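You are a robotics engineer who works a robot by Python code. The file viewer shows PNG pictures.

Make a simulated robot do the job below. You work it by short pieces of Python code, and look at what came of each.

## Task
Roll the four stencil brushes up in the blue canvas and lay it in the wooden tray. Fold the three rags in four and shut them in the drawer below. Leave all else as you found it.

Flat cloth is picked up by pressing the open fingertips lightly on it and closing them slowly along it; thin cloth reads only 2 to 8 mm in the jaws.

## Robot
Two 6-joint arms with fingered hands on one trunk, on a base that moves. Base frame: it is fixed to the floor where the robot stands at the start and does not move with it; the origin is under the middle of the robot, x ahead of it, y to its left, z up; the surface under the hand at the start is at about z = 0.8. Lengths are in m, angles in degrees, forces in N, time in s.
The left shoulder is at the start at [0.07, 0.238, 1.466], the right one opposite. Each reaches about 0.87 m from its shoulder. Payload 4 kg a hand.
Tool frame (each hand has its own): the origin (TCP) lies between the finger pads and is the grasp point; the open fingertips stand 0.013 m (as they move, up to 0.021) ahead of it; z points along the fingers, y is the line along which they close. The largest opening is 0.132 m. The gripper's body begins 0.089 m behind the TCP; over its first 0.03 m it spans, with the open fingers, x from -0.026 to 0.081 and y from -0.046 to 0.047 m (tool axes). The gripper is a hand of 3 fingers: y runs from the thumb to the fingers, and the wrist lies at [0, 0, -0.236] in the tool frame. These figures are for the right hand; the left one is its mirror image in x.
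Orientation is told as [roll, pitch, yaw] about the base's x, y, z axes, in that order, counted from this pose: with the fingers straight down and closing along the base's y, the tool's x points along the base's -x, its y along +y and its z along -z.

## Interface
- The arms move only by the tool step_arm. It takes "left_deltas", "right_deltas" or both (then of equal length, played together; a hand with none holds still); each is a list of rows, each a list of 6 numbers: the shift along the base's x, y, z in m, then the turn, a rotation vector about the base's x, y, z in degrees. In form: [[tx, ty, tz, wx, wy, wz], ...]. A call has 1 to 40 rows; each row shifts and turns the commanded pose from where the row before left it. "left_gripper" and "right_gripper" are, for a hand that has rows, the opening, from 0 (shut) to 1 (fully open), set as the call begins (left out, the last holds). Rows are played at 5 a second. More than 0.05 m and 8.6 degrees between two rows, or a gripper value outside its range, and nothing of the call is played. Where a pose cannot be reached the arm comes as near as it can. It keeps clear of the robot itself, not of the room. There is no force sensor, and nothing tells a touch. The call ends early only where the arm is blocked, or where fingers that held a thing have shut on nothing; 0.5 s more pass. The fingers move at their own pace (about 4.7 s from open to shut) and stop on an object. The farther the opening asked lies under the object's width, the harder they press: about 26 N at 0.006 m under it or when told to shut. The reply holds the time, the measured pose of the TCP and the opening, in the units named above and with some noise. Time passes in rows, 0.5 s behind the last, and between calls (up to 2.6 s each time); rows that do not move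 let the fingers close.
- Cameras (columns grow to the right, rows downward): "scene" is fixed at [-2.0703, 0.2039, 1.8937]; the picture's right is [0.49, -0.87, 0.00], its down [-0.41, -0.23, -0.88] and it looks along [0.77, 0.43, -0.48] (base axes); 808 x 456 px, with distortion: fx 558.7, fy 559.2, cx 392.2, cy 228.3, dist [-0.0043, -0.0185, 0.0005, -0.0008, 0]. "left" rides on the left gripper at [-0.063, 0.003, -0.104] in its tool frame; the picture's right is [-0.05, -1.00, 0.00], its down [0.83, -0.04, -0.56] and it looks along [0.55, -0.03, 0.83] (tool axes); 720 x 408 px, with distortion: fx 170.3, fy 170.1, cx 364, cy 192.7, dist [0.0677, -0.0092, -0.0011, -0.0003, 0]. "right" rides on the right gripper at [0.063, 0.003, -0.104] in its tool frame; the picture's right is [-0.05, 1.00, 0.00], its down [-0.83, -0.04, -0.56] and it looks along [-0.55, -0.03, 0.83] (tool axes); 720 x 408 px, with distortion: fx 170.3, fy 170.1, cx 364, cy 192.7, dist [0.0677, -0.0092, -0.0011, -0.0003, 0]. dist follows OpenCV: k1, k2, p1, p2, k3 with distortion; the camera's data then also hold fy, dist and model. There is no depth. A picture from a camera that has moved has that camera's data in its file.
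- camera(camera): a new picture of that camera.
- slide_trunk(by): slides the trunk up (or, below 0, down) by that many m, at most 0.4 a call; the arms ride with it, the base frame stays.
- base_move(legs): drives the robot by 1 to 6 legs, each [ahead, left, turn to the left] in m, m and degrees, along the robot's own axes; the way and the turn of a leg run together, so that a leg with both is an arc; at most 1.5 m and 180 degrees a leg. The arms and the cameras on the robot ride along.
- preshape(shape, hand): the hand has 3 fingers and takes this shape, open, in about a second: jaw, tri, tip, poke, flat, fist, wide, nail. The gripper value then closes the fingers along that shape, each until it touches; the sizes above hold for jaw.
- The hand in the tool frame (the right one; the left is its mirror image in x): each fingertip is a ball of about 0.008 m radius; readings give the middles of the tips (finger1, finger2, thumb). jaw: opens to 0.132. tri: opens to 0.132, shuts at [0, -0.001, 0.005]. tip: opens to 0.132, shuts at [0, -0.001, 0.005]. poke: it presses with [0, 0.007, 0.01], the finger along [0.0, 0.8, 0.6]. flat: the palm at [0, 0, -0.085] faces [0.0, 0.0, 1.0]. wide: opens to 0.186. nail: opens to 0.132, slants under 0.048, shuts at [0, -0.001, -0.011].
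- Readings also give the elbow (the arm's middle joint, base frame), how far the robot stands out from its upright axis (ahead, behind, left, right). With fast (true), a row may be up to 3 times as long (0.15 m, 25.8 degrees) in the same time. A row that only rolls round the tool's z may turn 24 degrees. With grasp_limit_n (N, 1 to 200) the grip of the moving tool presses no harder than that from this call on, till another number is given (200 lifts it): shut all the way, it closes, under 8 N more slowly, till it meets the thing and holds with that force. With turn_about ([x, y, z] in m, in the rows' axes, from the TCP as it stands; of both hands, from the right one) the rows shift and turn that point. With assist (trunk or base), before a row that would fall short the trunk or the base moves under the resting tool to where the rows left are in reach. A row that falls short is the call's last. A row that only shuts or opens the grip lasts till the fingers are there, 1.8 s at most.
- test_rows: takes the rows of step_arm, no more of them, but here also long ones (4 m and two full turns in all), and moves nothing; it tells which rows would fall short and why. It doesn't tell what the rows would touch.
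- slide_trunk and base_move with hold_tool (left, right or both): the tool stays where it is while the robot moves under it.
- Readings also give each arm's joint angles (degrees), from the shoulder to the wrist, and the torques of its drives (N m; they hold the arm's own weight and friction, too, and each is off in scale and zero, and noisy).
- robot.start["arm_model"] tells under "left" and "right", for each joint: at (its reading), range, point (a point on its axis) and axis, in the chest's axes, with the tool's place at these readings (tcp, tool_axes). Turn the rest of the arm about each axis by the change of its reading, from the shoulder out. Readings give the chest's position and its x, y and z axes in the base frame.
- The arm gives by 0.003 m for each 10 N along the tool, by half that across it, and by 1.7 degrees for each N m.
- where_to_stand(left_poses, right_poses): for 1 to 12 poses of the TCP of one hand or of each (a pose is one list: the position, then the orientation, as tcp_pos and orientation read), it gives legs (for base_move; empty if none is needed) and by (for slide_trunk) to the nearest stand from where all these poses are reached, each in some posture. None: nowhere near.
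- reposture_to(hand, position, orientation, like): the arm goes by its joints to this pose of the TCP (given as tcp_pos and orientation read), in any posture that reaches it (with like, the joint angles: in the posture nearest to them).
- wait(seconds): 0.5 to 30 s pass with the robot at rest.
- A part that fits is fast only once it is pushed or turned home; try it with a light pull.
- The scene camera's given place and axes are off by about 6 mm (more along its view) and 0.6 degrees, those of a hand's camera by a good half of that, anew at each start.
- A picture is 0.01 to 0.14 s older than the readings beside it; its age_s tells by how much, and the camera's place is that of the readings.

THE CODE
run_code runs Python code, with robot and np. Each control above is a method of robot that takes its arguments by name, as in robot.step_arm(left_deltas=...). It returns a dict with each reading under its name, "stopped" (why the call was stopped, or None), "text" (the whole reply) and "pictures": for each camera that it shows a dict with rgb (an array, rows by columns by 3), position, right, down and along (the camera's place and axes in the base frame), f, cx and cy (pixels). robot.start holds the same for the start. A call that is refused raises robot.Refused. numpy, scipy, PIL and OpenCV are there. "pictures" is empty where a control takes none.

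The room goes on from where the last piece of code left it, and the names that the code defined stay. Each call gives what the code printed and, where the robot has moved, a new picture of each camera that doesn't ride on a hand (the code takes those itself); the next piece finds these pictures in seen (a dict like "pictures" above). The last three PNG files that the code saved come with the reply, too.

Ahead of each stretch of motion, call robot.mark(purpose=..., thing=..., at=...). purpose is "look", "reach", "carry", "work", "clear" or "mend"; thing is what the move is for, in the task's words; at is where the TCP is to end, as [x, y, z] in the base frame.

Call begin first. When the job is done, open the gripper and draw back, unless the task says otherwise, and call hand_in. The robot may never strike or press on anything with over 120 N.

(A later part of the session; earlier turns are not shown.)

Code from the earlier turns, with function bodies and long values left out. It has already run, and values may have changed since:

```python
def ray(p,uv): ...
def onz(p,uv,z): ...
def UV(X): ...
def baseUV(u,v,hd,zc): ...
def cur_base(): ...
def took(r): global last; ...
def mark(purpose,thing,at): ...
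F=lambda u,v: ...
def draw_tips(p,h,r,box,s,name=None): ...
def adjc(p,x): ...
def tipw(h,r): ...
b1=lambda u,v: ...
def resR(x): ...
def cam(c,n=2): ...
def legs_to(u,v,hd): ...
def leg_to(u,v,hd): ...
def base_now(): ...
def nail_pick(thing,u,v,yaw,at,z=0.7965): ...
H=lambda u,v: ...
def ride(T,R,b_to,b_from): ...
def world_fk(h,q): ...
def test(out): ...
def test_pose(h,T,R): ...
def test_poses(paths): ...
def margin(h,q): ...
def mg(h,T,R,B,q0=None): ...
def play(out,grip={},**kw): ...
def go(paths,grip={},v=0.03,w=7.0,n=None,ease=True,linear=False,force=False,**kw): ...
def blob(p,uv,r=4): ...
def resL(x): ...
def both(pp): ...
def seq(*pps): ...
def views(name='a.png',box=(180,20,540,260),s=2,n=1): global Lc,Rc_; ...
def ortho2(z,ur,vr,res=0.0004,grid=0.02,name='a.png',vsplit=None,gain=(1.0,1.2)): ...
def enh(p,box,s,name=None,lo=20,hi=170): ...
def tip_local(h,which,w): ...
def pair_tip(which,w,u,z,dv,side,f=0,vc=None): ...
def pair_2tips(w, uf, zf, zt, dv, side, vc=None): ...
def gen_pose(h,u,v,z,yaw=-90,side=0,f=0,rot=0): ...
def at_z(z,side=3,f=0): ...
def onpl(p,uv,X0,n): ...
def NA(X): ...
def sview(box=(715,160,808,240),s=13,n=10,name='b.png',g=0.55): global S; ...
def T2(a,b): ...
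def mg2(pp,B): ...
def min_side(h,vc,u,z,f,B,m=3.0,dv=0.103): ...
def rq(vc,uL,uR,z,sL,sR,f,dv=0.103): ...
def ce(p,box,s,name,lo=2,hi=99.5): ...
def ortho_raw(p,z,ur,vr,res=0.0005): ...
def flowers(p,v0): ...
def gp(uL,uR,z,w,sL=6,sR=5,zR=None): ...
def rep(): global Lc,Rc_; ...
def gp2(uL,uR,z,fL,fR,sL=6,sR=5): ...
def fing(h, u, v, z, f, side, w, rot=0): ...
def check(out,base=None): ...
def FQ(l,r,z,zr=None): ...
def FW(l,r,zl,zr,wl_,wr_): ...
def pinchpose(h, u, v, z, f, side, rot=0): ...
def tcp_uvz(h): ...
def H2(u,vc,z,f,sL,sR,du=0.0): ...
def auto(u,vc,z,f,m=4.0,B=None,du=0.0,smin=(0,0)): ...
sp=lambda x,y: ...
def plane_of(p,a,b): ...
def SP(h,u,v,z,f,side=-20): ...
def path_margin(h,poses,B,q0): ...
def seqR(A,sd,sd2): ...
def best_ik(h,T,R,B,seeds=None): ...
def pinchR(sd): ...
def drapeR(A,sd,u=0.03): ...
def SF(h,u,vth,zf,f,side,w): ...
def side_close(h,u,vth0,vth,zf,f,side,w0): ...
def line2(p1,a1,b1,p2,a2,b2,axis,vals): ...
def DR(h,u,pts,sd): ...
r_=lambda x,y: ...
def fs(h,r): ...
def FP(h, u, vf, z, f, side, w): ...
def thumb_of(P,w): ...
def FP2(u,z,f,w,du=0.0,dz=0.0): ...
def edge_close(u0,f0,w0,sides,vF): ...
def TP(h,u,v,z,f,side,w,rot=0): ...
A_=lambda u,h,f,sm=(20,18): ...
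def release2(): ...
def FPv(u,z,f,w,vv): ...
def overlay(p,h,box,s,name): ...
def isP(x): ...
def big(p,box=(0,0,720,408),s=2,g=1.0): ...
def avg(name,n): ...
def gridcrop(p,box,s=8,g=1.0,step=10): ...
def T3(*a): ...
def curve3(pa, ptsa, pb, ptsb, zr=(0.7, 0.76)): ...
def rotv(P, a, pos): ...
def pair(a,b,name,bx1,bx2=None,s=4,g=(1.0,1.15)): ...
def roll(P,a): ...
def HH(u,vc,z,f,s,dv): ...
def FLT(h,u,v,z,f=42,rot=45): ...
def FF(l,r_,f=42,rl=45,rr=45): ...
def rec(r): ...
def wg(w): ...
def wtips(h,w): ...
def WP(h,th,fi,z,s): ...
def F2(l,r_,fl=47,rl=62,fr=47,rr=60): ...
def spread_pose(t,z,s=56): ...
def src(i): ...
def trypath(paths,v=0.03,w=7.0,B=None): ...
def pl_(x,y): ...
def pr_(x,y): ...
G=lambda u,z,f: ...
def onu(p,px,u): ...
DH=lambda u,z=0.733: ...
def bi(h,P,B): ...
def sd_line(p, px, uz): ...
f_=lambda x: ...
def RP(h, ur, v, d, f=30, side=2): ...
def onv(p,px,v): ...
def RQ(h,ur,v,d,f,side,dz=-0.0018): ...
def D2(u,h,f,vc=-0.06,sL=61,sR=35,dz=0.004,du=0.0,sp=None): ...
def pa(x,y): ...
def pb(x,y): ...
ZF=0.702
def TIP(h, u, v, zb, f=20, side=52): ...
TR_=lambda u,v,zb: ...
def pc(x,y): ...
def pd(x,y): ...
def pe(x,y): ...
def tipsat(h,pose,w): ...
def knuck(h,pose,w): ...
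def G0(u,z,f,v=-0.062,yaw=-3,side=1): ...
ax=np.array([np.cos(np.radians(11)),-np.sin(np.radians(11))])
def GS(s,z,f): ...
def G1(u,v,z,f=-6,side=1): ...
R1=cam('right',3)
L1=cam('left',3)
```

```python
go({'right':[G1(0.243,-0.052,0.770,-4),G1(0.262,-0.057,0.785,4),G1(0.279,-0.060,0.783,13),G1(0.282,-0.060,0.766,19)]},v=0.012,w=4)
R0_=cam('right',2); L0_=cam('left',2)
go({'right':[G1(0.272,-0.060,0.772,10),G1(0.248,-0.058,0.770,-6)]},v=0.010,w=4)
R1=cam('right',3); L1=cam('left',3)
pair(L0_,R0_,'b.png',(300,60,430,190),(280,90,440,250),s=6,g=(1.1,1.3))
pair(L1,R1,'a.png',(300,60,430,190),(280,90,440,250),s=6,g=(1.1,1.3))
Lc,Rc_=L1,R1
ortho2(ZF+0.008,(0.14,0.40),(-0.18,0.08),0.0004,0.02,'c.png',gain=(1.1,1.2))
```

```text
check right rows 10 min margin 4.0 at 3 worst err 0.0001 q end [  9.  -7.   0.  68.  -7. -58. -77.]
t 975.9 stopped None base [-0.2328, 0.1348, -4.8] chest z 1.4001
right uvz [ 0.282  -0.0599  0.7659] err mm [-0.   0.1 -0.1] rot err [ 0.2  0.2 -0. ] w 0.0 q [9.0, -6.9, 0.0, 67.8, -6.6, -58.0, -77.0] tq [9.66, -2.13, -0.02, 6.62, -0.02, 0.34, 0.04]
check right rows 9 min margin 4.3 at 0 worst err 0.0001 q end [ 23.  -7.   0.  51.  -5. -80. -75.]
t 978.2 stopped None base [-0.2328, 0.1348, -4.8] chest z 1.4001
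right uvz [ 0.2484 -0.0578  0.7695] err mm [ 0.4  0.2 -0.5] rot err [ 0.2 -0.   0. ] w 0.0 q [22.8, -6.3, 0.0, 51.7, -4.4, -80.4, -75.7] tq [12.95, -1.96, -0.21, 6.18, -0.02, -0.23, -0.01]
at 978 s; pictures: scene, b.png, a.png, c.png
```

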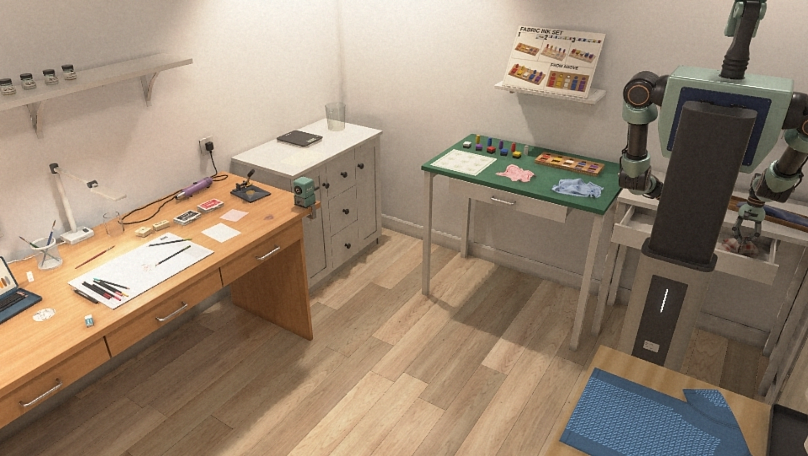

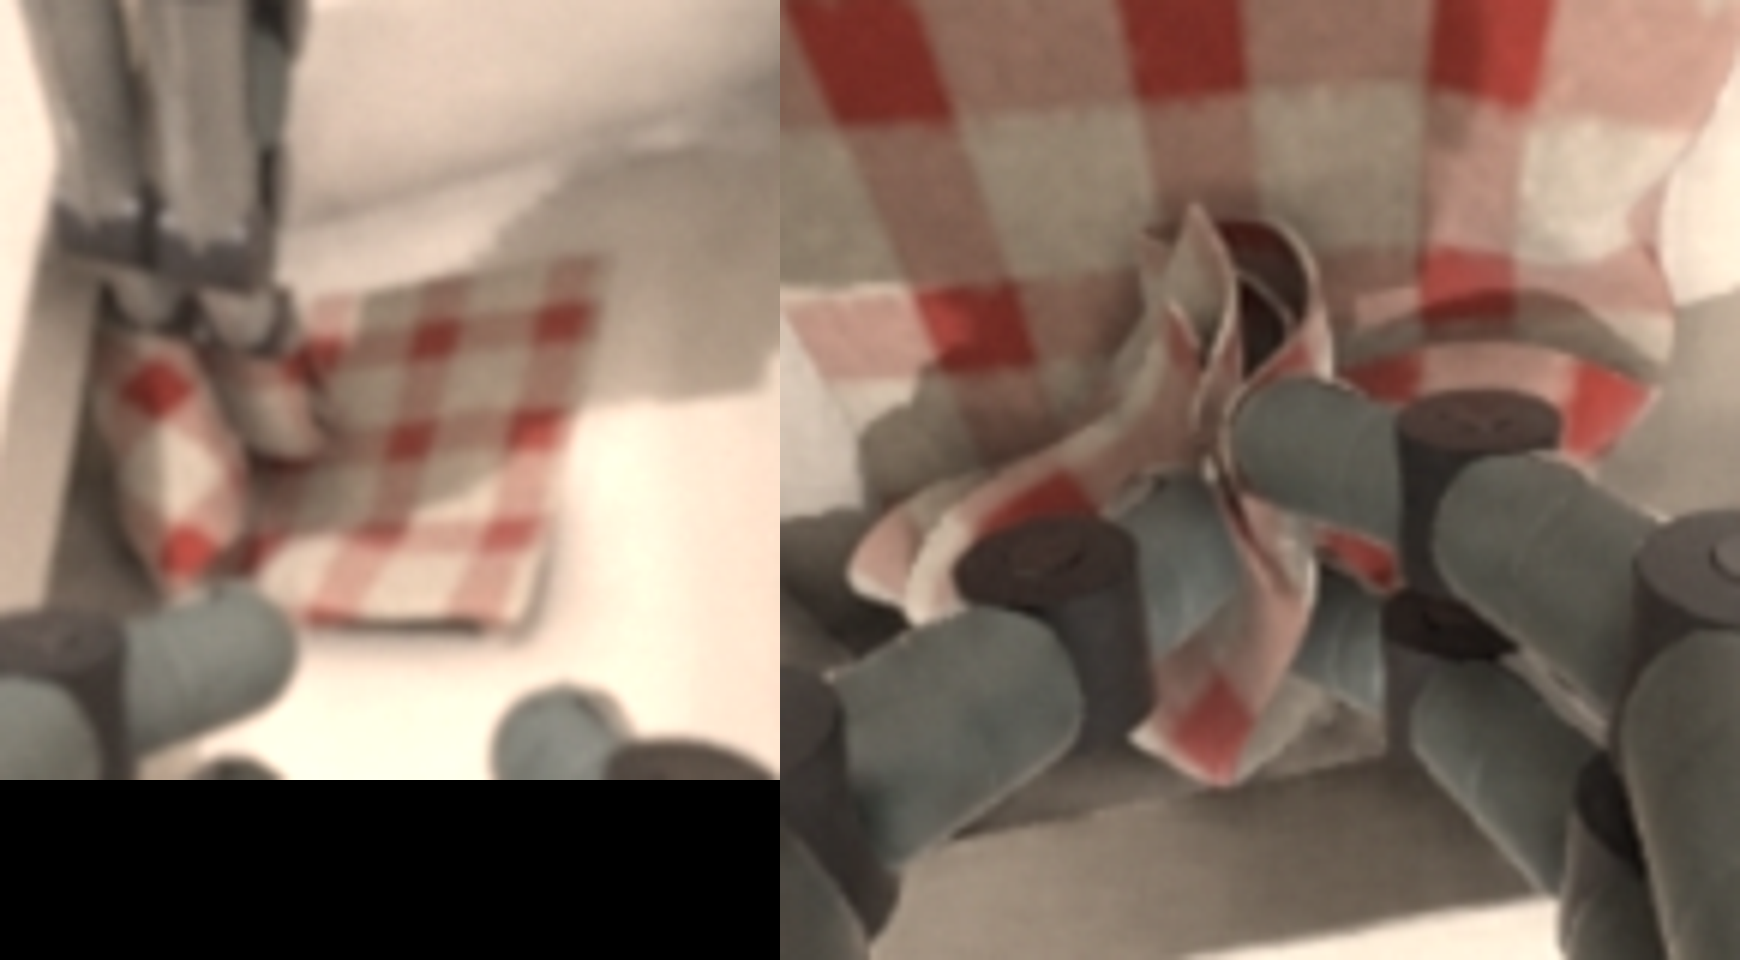

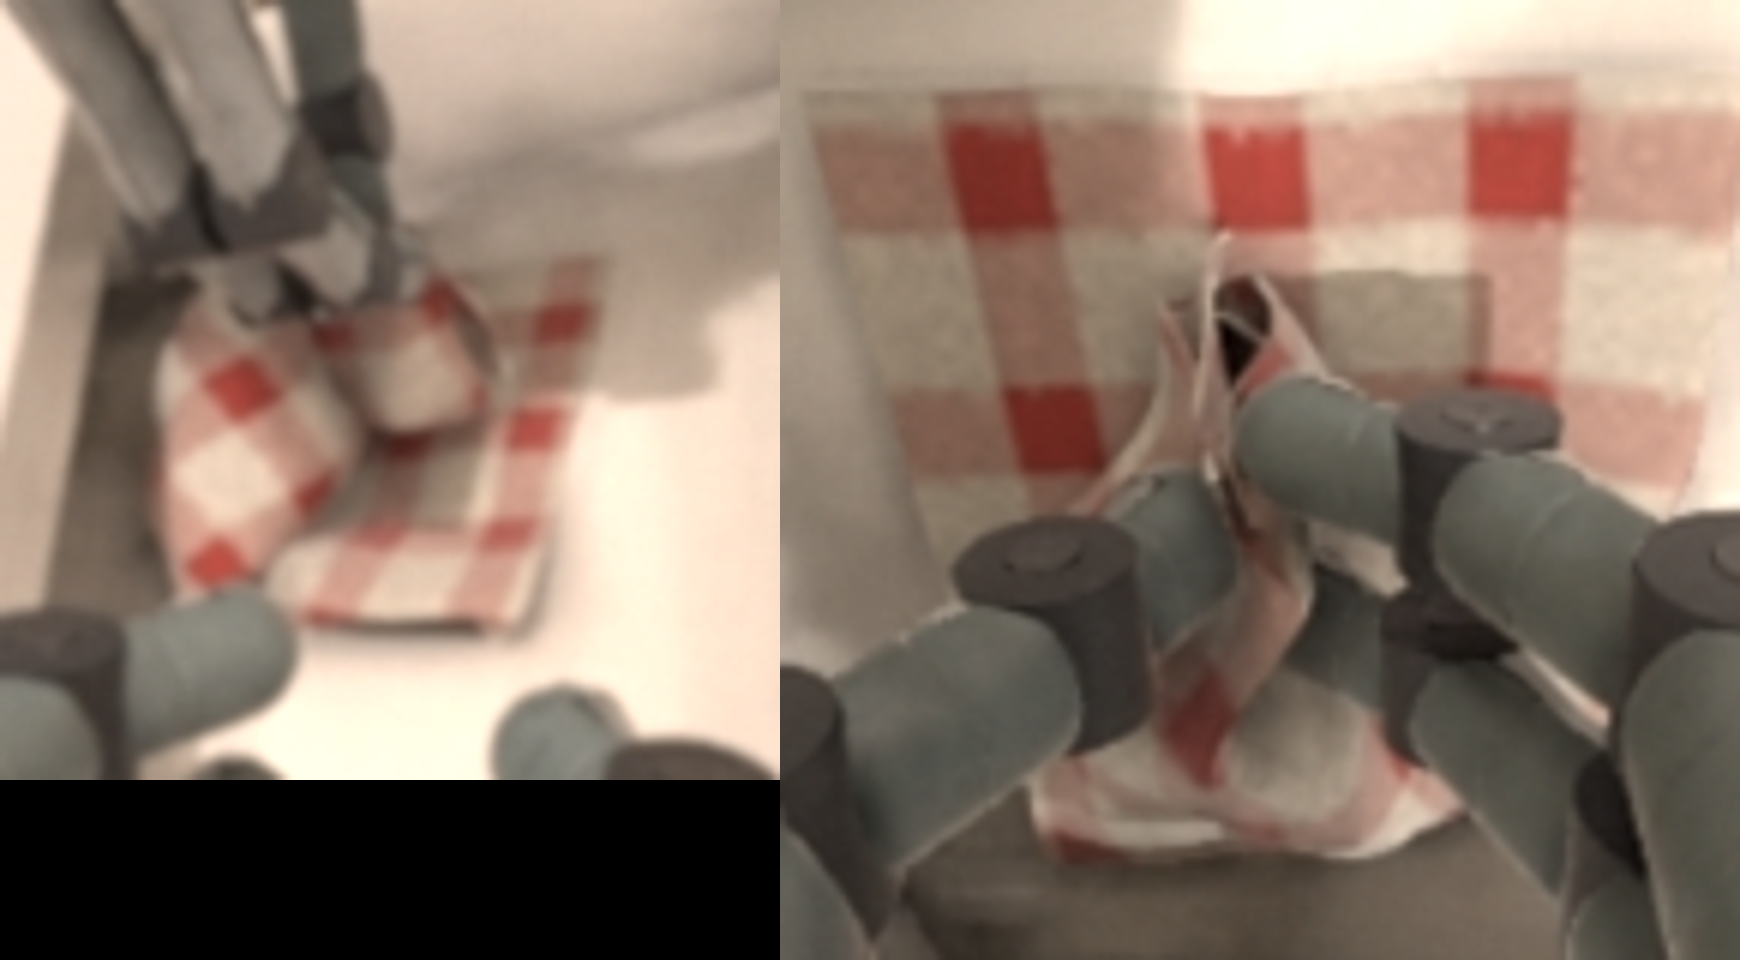

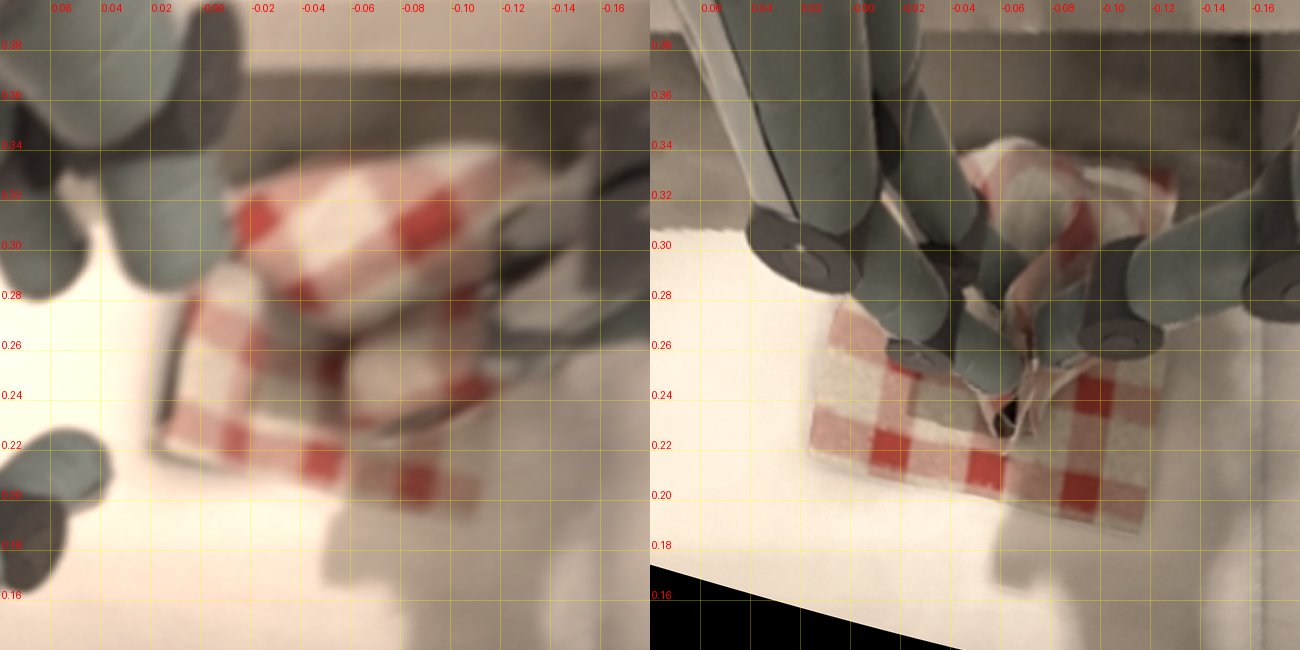

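```python
go({'right':[G1(0.262,-0.056,0.790,0),G1(0.278,-0.052,0.808,6)]},v=0.012,w=4)
R1=cam('right',4); L1=cam('left',4)
pair(L1,R1,'a.png',(300,40,430,190),(280,90,440,250),s=6,g=(1.1,1.3))
Lc,Rc_=L1,R1
```

```text
check right rows 7 min margin 3.2 at 6 worst err 0.0001 q end [ 16.  -9.   0.  68.  -8. -78. -76.]
t 980.0 stopped None base [-0.2328, 0.1348, -4.8] chest z 1.4001
right uvz [ 0.2785 -0.0516  0.8078] err mm [ 0.5  0.4 -0.2] rot err [-0.   0.   0.2] w 0.0 q [16.0, -8.1, 0.0, 68.4, -7.1, -78.4, -76.7] tq [11.83, -2.26, -0.18, 6.98, -0.05, 0.21, 0.04]
at 980 s; pictures: scene, a.png
```

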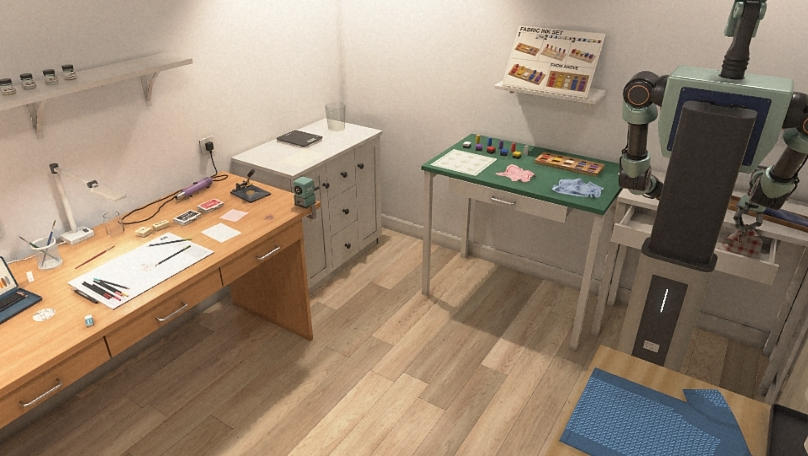

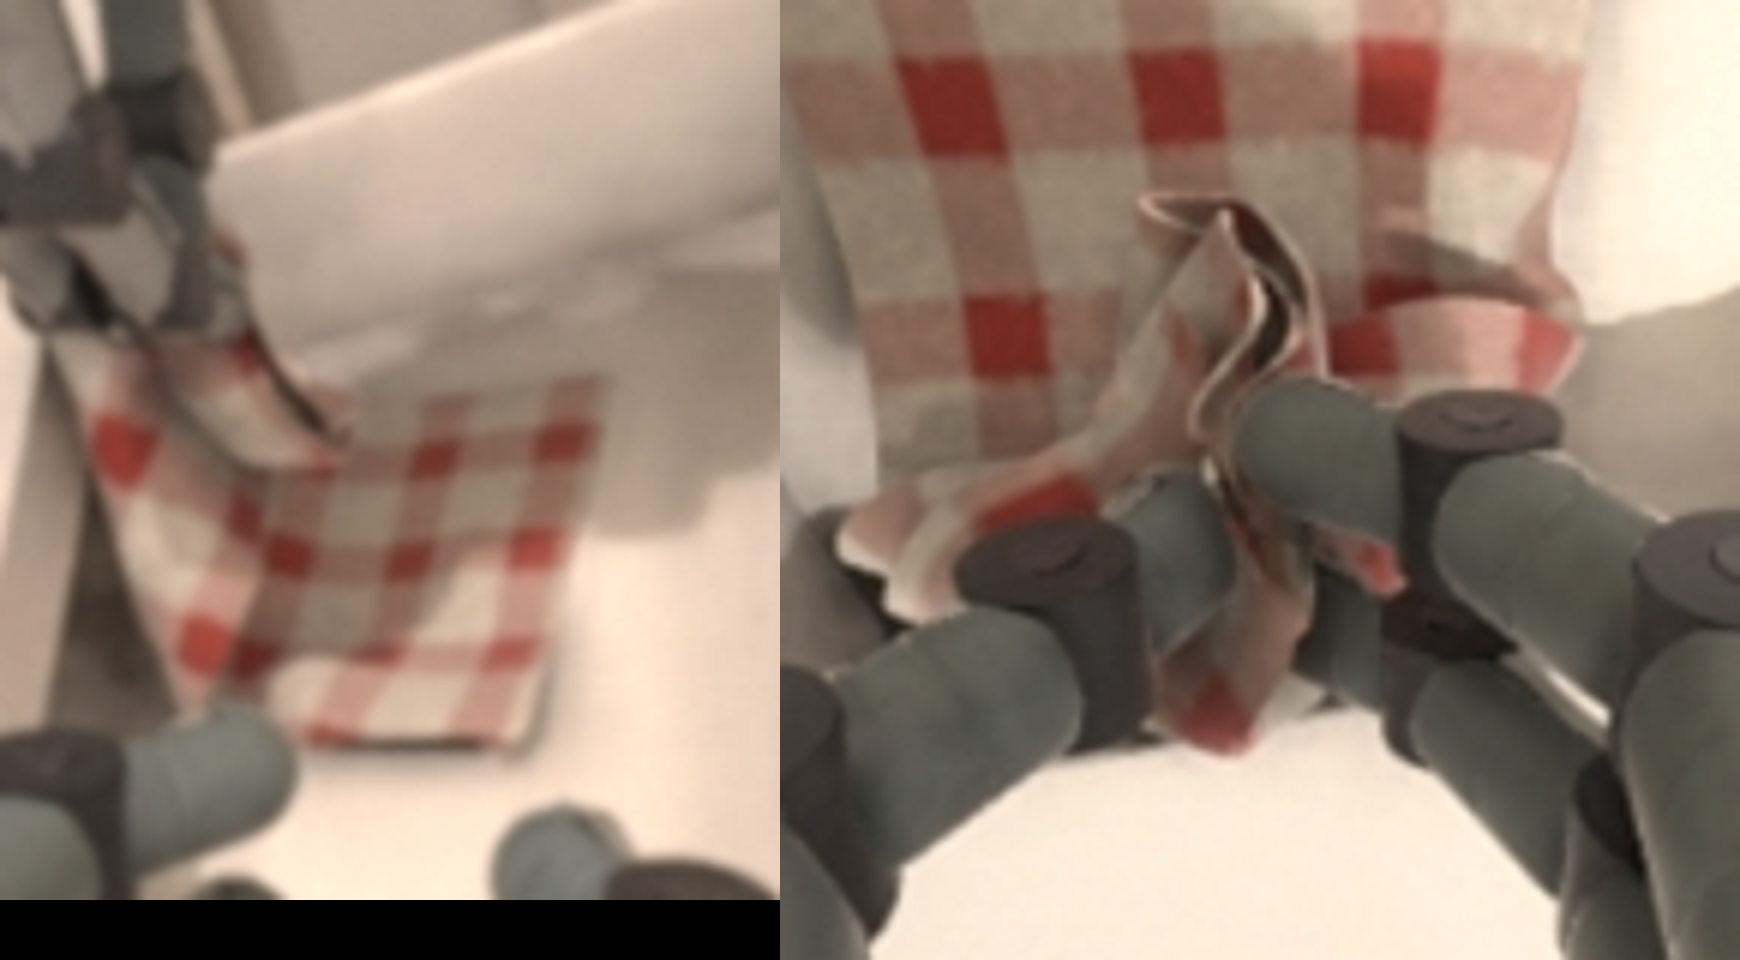

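```python
B=cur_base(); print(base_now())
for (u,v,z,side,f) in [(0.24,-0.04,0.95,10,8),(0.25,0.02,1.10,28,15),(0.27,0.06,1.21,35,20),(0.27,0.06,1.21,35,30),(0.30,0.06,1.21,38,30)]:
    print('R',u,v,z,side,f,bi('right',gen_pose('right',u,v,z,yaw=0,side=side,f=f),B))
for (u,v,z,side,f) in [(0.27,0.22,0.975,78,0),(0.27,0.11,0.975,78,0),(0.27,0.11,0.975,65,0),(0.27,0.13,1.15,50,25),(0.27,0.15,1.15,42,32)]:
    print('L',u,v,z,side,f,bi('left',gen_pose('left',u,v,z,side=side,f=f),B))
import re
n=len([1 for _ in range(400) if src(_)]); print(n)
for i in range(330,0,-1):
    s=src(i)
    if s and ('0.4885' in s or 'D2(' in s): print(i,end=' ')
```

```text
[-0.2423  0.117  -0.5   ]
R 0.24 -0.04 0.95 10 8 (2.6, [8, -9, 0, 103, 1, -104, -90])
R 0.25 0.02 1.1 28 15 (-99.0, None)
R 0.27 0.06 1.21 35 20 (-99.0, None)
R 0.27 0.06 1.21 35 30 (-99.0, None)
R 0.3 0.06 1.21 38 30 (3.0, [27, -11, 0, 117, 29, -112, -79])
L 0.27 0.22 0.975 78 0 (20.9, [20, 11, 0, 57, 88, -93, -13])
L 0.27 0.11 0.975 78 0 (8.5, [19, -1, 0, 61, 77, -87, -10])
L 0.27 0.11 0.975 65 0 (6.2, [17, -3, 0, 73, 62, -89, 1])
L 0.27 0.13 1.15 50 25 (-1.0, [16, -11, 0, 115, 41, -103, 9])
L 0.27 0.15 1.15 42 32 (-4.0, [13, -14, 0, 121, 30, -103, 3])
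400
at 980 s; pictures: none, as the robot has not moved
```

```python
for zc in (1.40,1.46):
  B=baseUV(-0.2423,0.117,-0.5,zc); print('chest',zc)
  for (u,v,z,side,f) in [(0.27,-0.05,0.95,12,15),(0.30,0.0,1.05,30,25),(0.30,0.02,1.12,38,30),(0.33,0.03,1.12,42,30),(0.33,0.03,1.14,50,30)]:
    print('R',u,v,z,side,f,bi('right',gen_pose('right',u,v,z,yaw=0,side=side,f=f),B))
  for (u,v,z,side,f) in [(0.31,0.18,0.89,78,0),(0.31,0.09,0.89,78,0),(0.31,0.09,0.89,70,10),(0.31,0.15,1.08,50,25),(0.31,0.17,1.08,45,32)]:
    print('L',u,v,z,side,f,bi('left',gen_pose('left',u,v,z,side=side,f=f),B))
```

```text
chest 1.4
R 0.27 -0.05 0.95 12 15 (6.5, [9, -5, 0, 102, 7, -96, -90])
R 0.3 0.0 1.05 30 25 (10.2, [13, -2, 0, 108, 29, -96, -87])
R 0.3 0.02 1.12 38 30 (11.9, [16, 0, 0, 114, 39, -98, -84])
R 0.33 0.03 1.12 42 30 (12.7, [21, 1, 0, 105, 43, -94, -86])
R 0.33 0.03 1.14 50 30 (18.0, [23, 5, 0, 102, 55, -92, -86])
L 0.31 0.18 0.89 78 0 (-99.0, None)
L 0.31 0.09 0.89 78 0 (-99.0, None)
L 0.31 0.09 0.89 70 10 (11.2, [36, -3, 0, 22, 73, -73, -39])
L 0.31 0.15 1.08 50 25 (5.8, [16, -4, 0, 100, 46, -91, 1])
L 0.31 0.17 1.08 45 32 (6.6, [13, -3, 0, 106, 42, -88, -2])
chest 1.46
R 0.27 -0.05 0.95 12 15 (7.3, [7, -4, 0, 93, 8, -85, -92])
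R 0.3 0.0 1.05 30 25 (10.4, [9, -1, 0, 102, 29, -87, -93])
R 0.3 0.02 1.12 38 30 (11.9, [11, 0, 0, 108, 38, -90, -91])
R 0.33 0.03 1.12 42 30 (12.3, [16, 1, 0, 100, 43, -87, -93])
R 0.33 0.03 1.14 50 30 (16.4, [18, 5, 0, 97, 55, -87, -94])
L 0.31 0.18 0.89 78 0 (-99.0, None)
L 0.31 0.09 0.89 78 0 (-99.0, None)
L 0.31 0.09 0.89 70 10 (-99.0, None)
L 0.31 0.15 1.08 50 25 (6.2, [13, -3, 0, 93, 47, -84, -6])
L 0.31 0.17 1.08 45 32 (7.0, [9, -3, 0, 99, 43, -80, -10])
at 980 s; pictures: none, as the robot has not moved
```

```python
def GR(u,v,z,side,f,yaw=-5): return gen_pose('right',u,v,z,yaw=yaw,side=side,f=f)
def GL(u,v,z,side,f,rot=0): return gen_pose('left',u,v,z,side=side,f=f,rot=rot)
pr=[GR(0.262,-0.055,0.88,6,11,-10),GR(0.252,-0.050,0.96,15,18,-8),GR(0.285,-0.01,1.08,33,26),GR(0.32,0.03,1.19,48,30,0)]
pl=[GL(0.225,0.135,0.86,60,17),GL(0.25,0.16,0.895,63,13),GL(0.28,0.185,0.93,67,9),GL(0.305,0.195,0.955,70,5)]
mark('mend','red rag',pr[-1][0])
go({'right':pr,'left':pl},{'left':0.034},v=0.022,w=5)
robot_wait=took(robot.wait(seconds=0.6))
Lc=cam('left',3); Rc_=cam('right',3)
big(Lc,(180,0,560,330),3.2,1.0).save('a.png'); big(Rc_,(200,60,560,380),3,1.1).save('b.png')
```

```text
check right rows 21 min margin 3.2 at 0 worst err 0.0001 q end [ 26.   5.   0. 108.  54. -99. -78.]
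check left rows 21 min margin 5.5 at 0 worst err 0.0001 q end [ 25.   7.   0.  53.  77. -88. -17.]
t 984.8 stopped None base [-0.2328, 0.1348, -4.8] chest z 1.4001
right uvz [0.3208 0.0307 1.1899] err mm [ 0.8  0.7 -0.1] rot err [0.3 0.2 0.2] w 0.0 q [26.6, 5.6, 0.0, 108.0, 55.0, -98.6, -78.2] tq [13.67, 1.44, -0.23, 5.8, 0.59, 0.53, 0.07]
left uvz [0.3052 0.1951 0.9543] err mm [ 0.2  0.1 -0.7] rot err [-0.1 -0.2 -0. ] w 0.0353 q [25.7, 6.9, 0.0, 52.9, 76.5, -88.0, -16.9] tq [12.75, 1.53, 0.35, 5.48, 0.82, -0.17, 0.11]
at 986 s; pictures: scene, a.png, b.png
```

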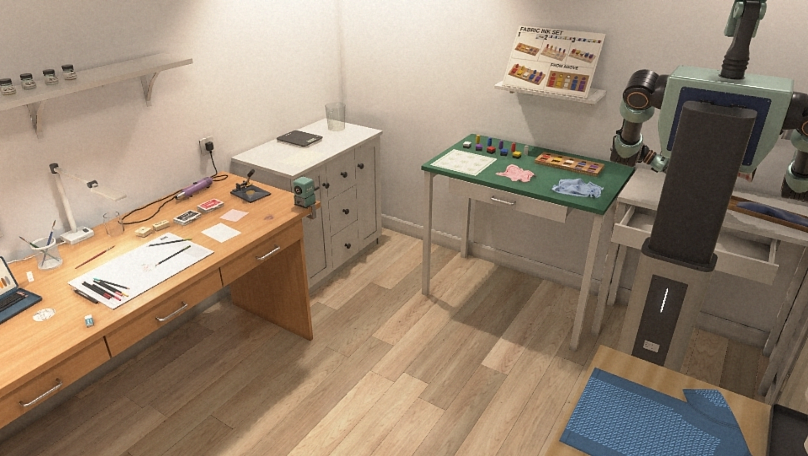

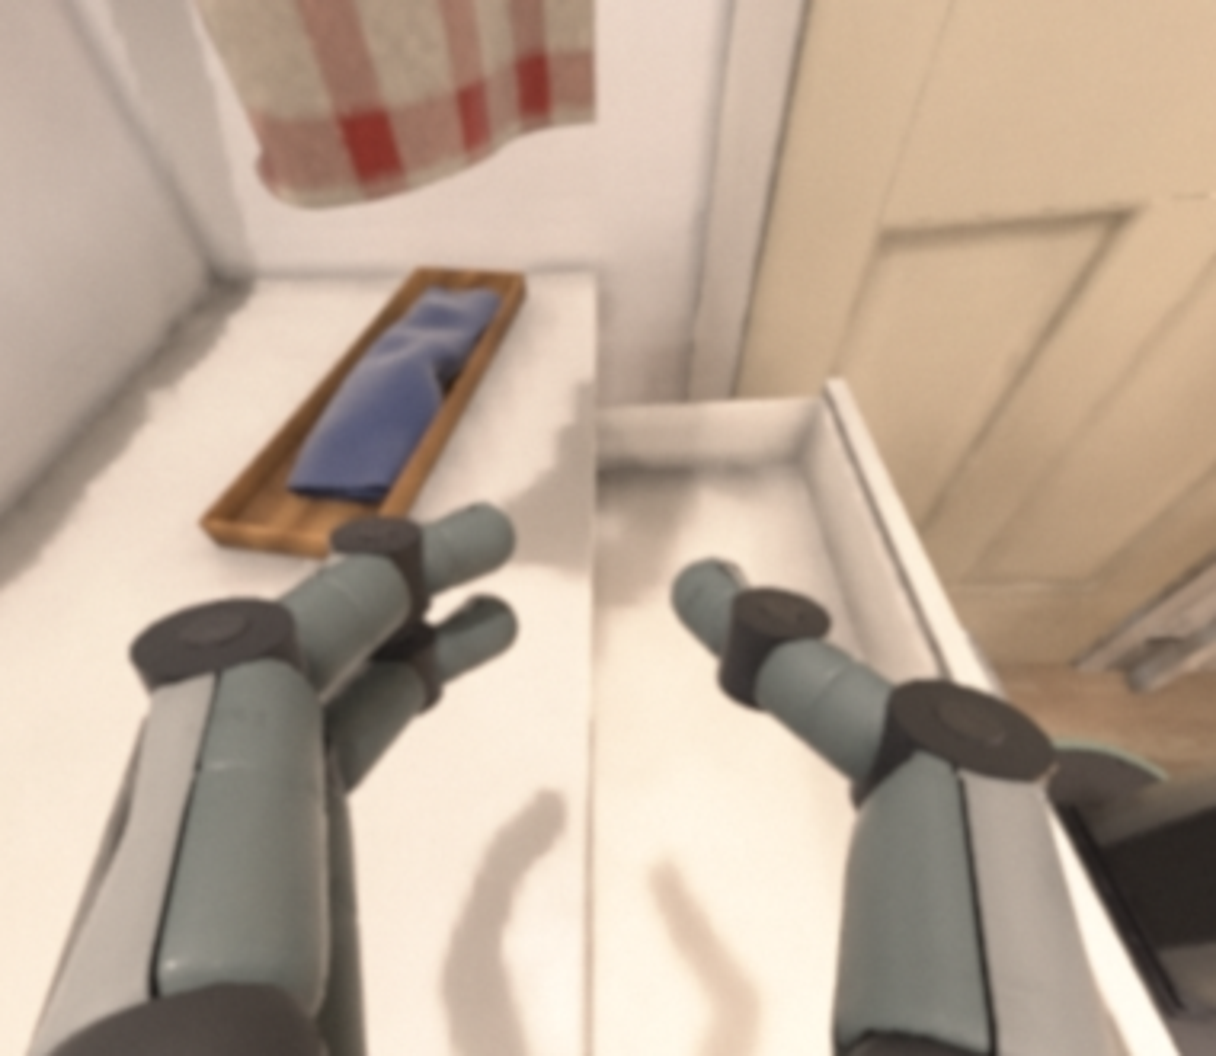

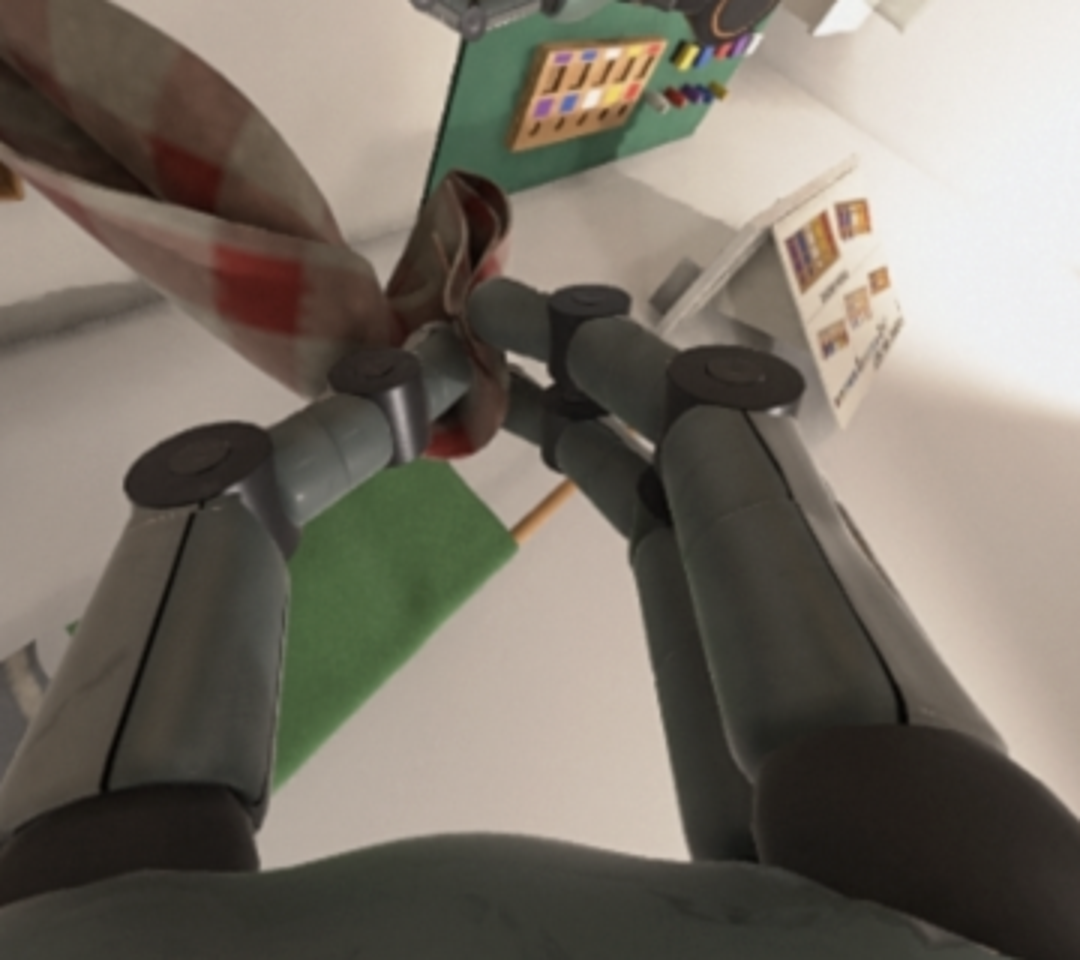

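```python
Lc=cam('left',5); Rc_=cam('right',5)
gridcrop(Lc,(220,0,400,90),8,1.0).save('a.png'); gridcrop(Rc_,(40,0,360,220),5,1.5,20).save('b.png')
print(UV(Lc['position']),UV(Rc_['position']))
```

```text
[0.3001 0.2695 1.0488] [ 0.2319 -0.0446  1.2227]
at 986 s; pictures: a.png, b.png
```

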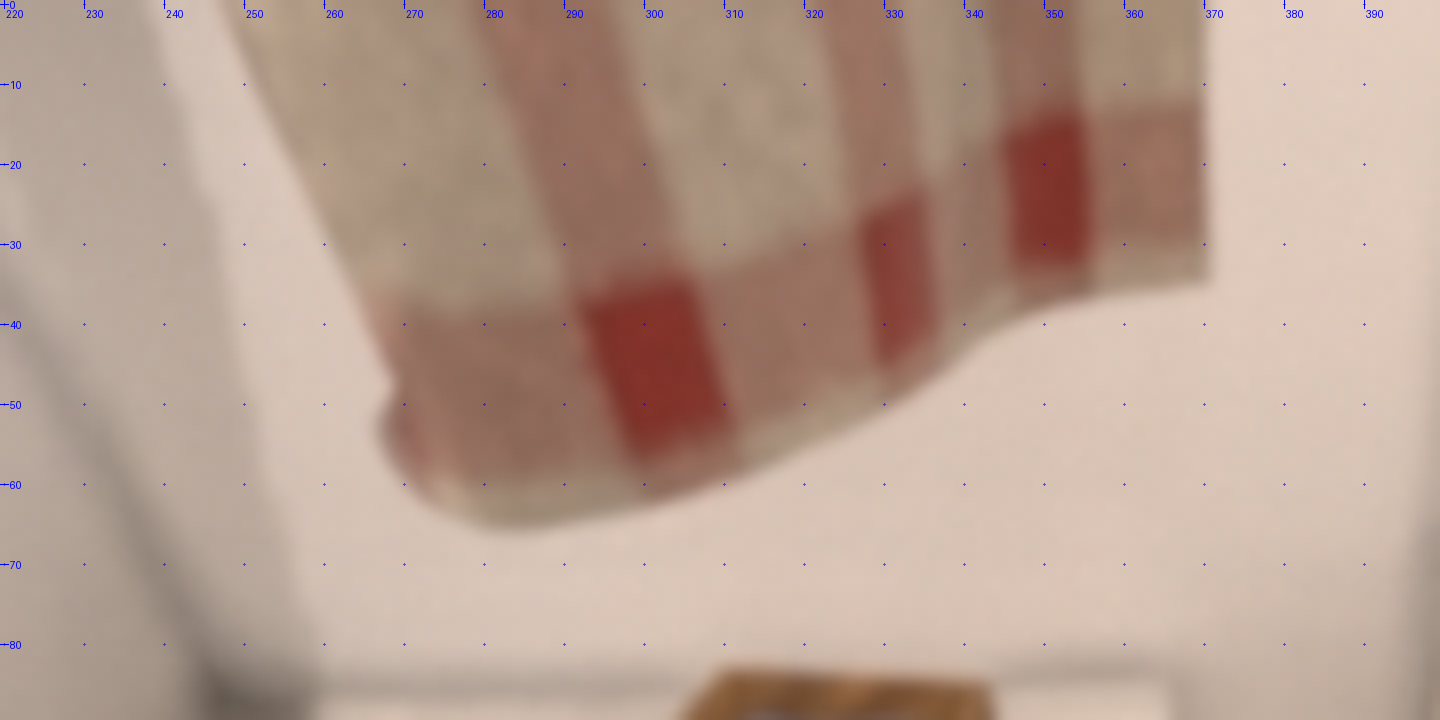

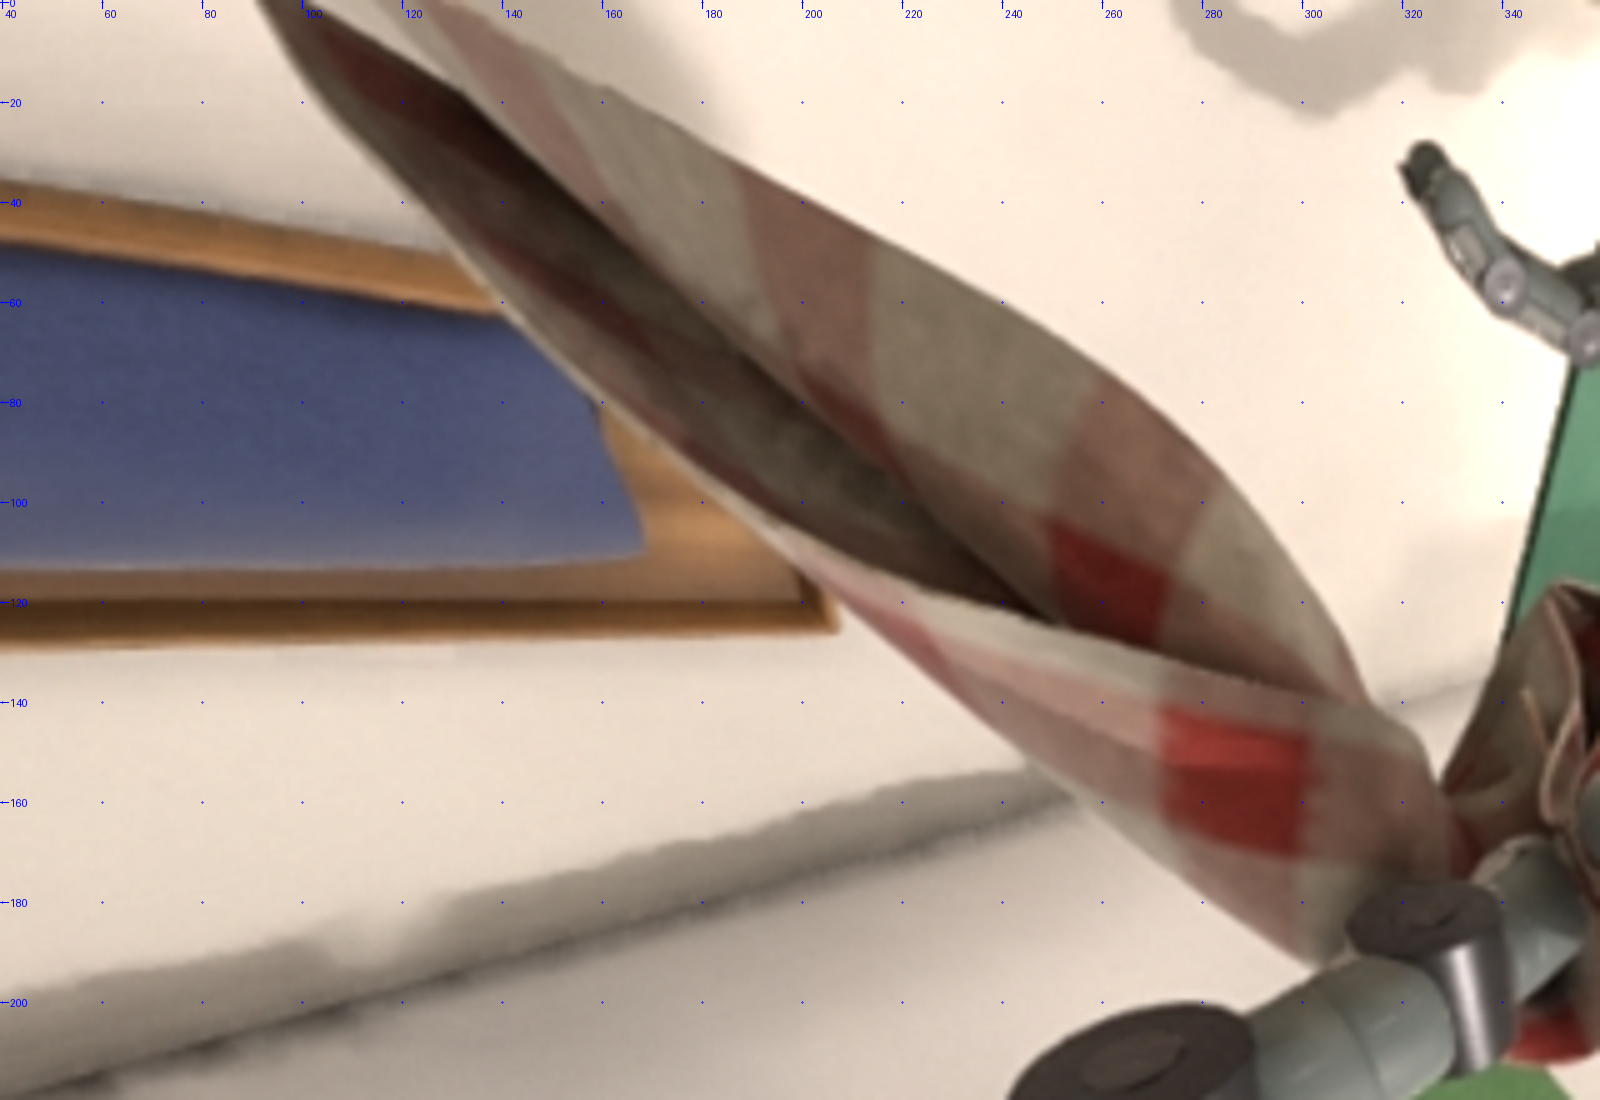

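```python
def byheight(p,top,bot,hh):
    C=p['position']; a=ray(p,top); b=ray(p,bot)
    ka=a[2]/np.hypot(a[0],a[1]); kb=b[2]/np.hypot(b[0],b[1]); d=hh/(ka-kb)
    return np.round(UV(C+b/np.hypot(b[0],b[1])*d),4)
for nm,t,b in [('red crease',(298,35.5),(304.5,56.5)),('red mid',(331,25),(333,44)),('red hem',(349.5,14.5),(351,32.5)),('hem',(369,12),(369.5,29.5)),('crease',(268,38),(274,60))]:
    print(nm,byheight(Lc,t,b,0.019))
for z in (0.94,0.95,0.96): print(z,[np.round(UV(onz(Lc,p,z)),3).tolist() for p in [(270,60),(283,66),(305,62),(333,48),(351,37),(370,35)]])
```

```text
red crease [ 0.3839 -0.0015  0.9735]
red mid [ 0.3553 -0.0603  0.9704]
red hem [ 0.3314 -0.1066  0.9719]
hem [ 0.3018 -0.1252  0.9704]
crease [0.4179 0.0123 0.9746]
0.94 [[0.48, -0.108, 0.94], [0.449, -0.079, 0.94], [0.415, -0.096, 0.94], [0.374, -0.164, 0.94], [0.342, -0.229, 0.94], [0.301, -0.236, 0.94]]
0.95 [[0.463, -0.073, 0.95], [0.435, -0.047, 0.95], [0.404, -0.062, 0.95], [0.367, -0.124, 0.95], [0.338, -0.183, 0.95], [0.301, -0.19, 0.95]]
0.96 [[0.447, -0.038, 0.96], [0.421, -0.015, 0.96], [0.394, -0.029, 0.96], [0.36, -0.084, 0.96], [0.335, -0.138, 0.96], [0.301, -0.143, 0.96]]
at 986 s; pictures: none, as the robot has not moved
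```

```python
pr=[GR(0.305,0.03,1.19,45,26,48)]; pl=[GL(0.315,0.175,0.995,70,5)]
go({'right':pr,'left':pl},v=0.012,w=5)
took(robot.wait(seconds=1.0))
La=Lc; Lc=cam('left',4); Rc_=cam('right',4)
gridcrop(Lc,(240,0,460,200),5,1.0).save('a.png'); gridcrop(Rc_,(20,0,400,300),4,1.4,20).save('b.png')
print(UV(Lc['position']),UV(Rc_['position']))
```

```text
check right rows 12 min margin 10.5 at 11 worst err 0.0001 q end [  26.    3.    0.  111.   50. -105. -122.]
check left rows 12 min margin 16.8 at 11 worst err 0.0000 q end [ 25.   5.   0.  61.  75. -89.  -9.]
t 988.9 stopped None base [-0.2328, 0.1348, -4.8] chest z 1.4001
right uvz [0.3055 0.0301 1.1894] err mm [ 0.5  0.1 -0.6] rot err [-0.2  0.2 -0.1] w 0.0 q [26.8, 3.6, 0.0, 111.1, 50.8, -104.6, -121.5] tq [13.98, 0.12, -0.24, 5.26, 0.42, 0.53, 0.04]
left uvz [0.3155 0.175  0.9946] err mm [ 0.5  0.  -0.4] rot err [-0.1 -0.2 -0. ] w 0.0353 q [25.6, 5.0, 0.0, 60.8, 74.8, -89.0, -9.1] tq [13.78, 0.63, 0.33, 5.68, 0.81, -0.14, 0.13]
[0.3105 0.2496 1.089 ] [ 0.2473 -0.0736  1.2102]
at 990 s; pictures: scene, a.png, b.png
```

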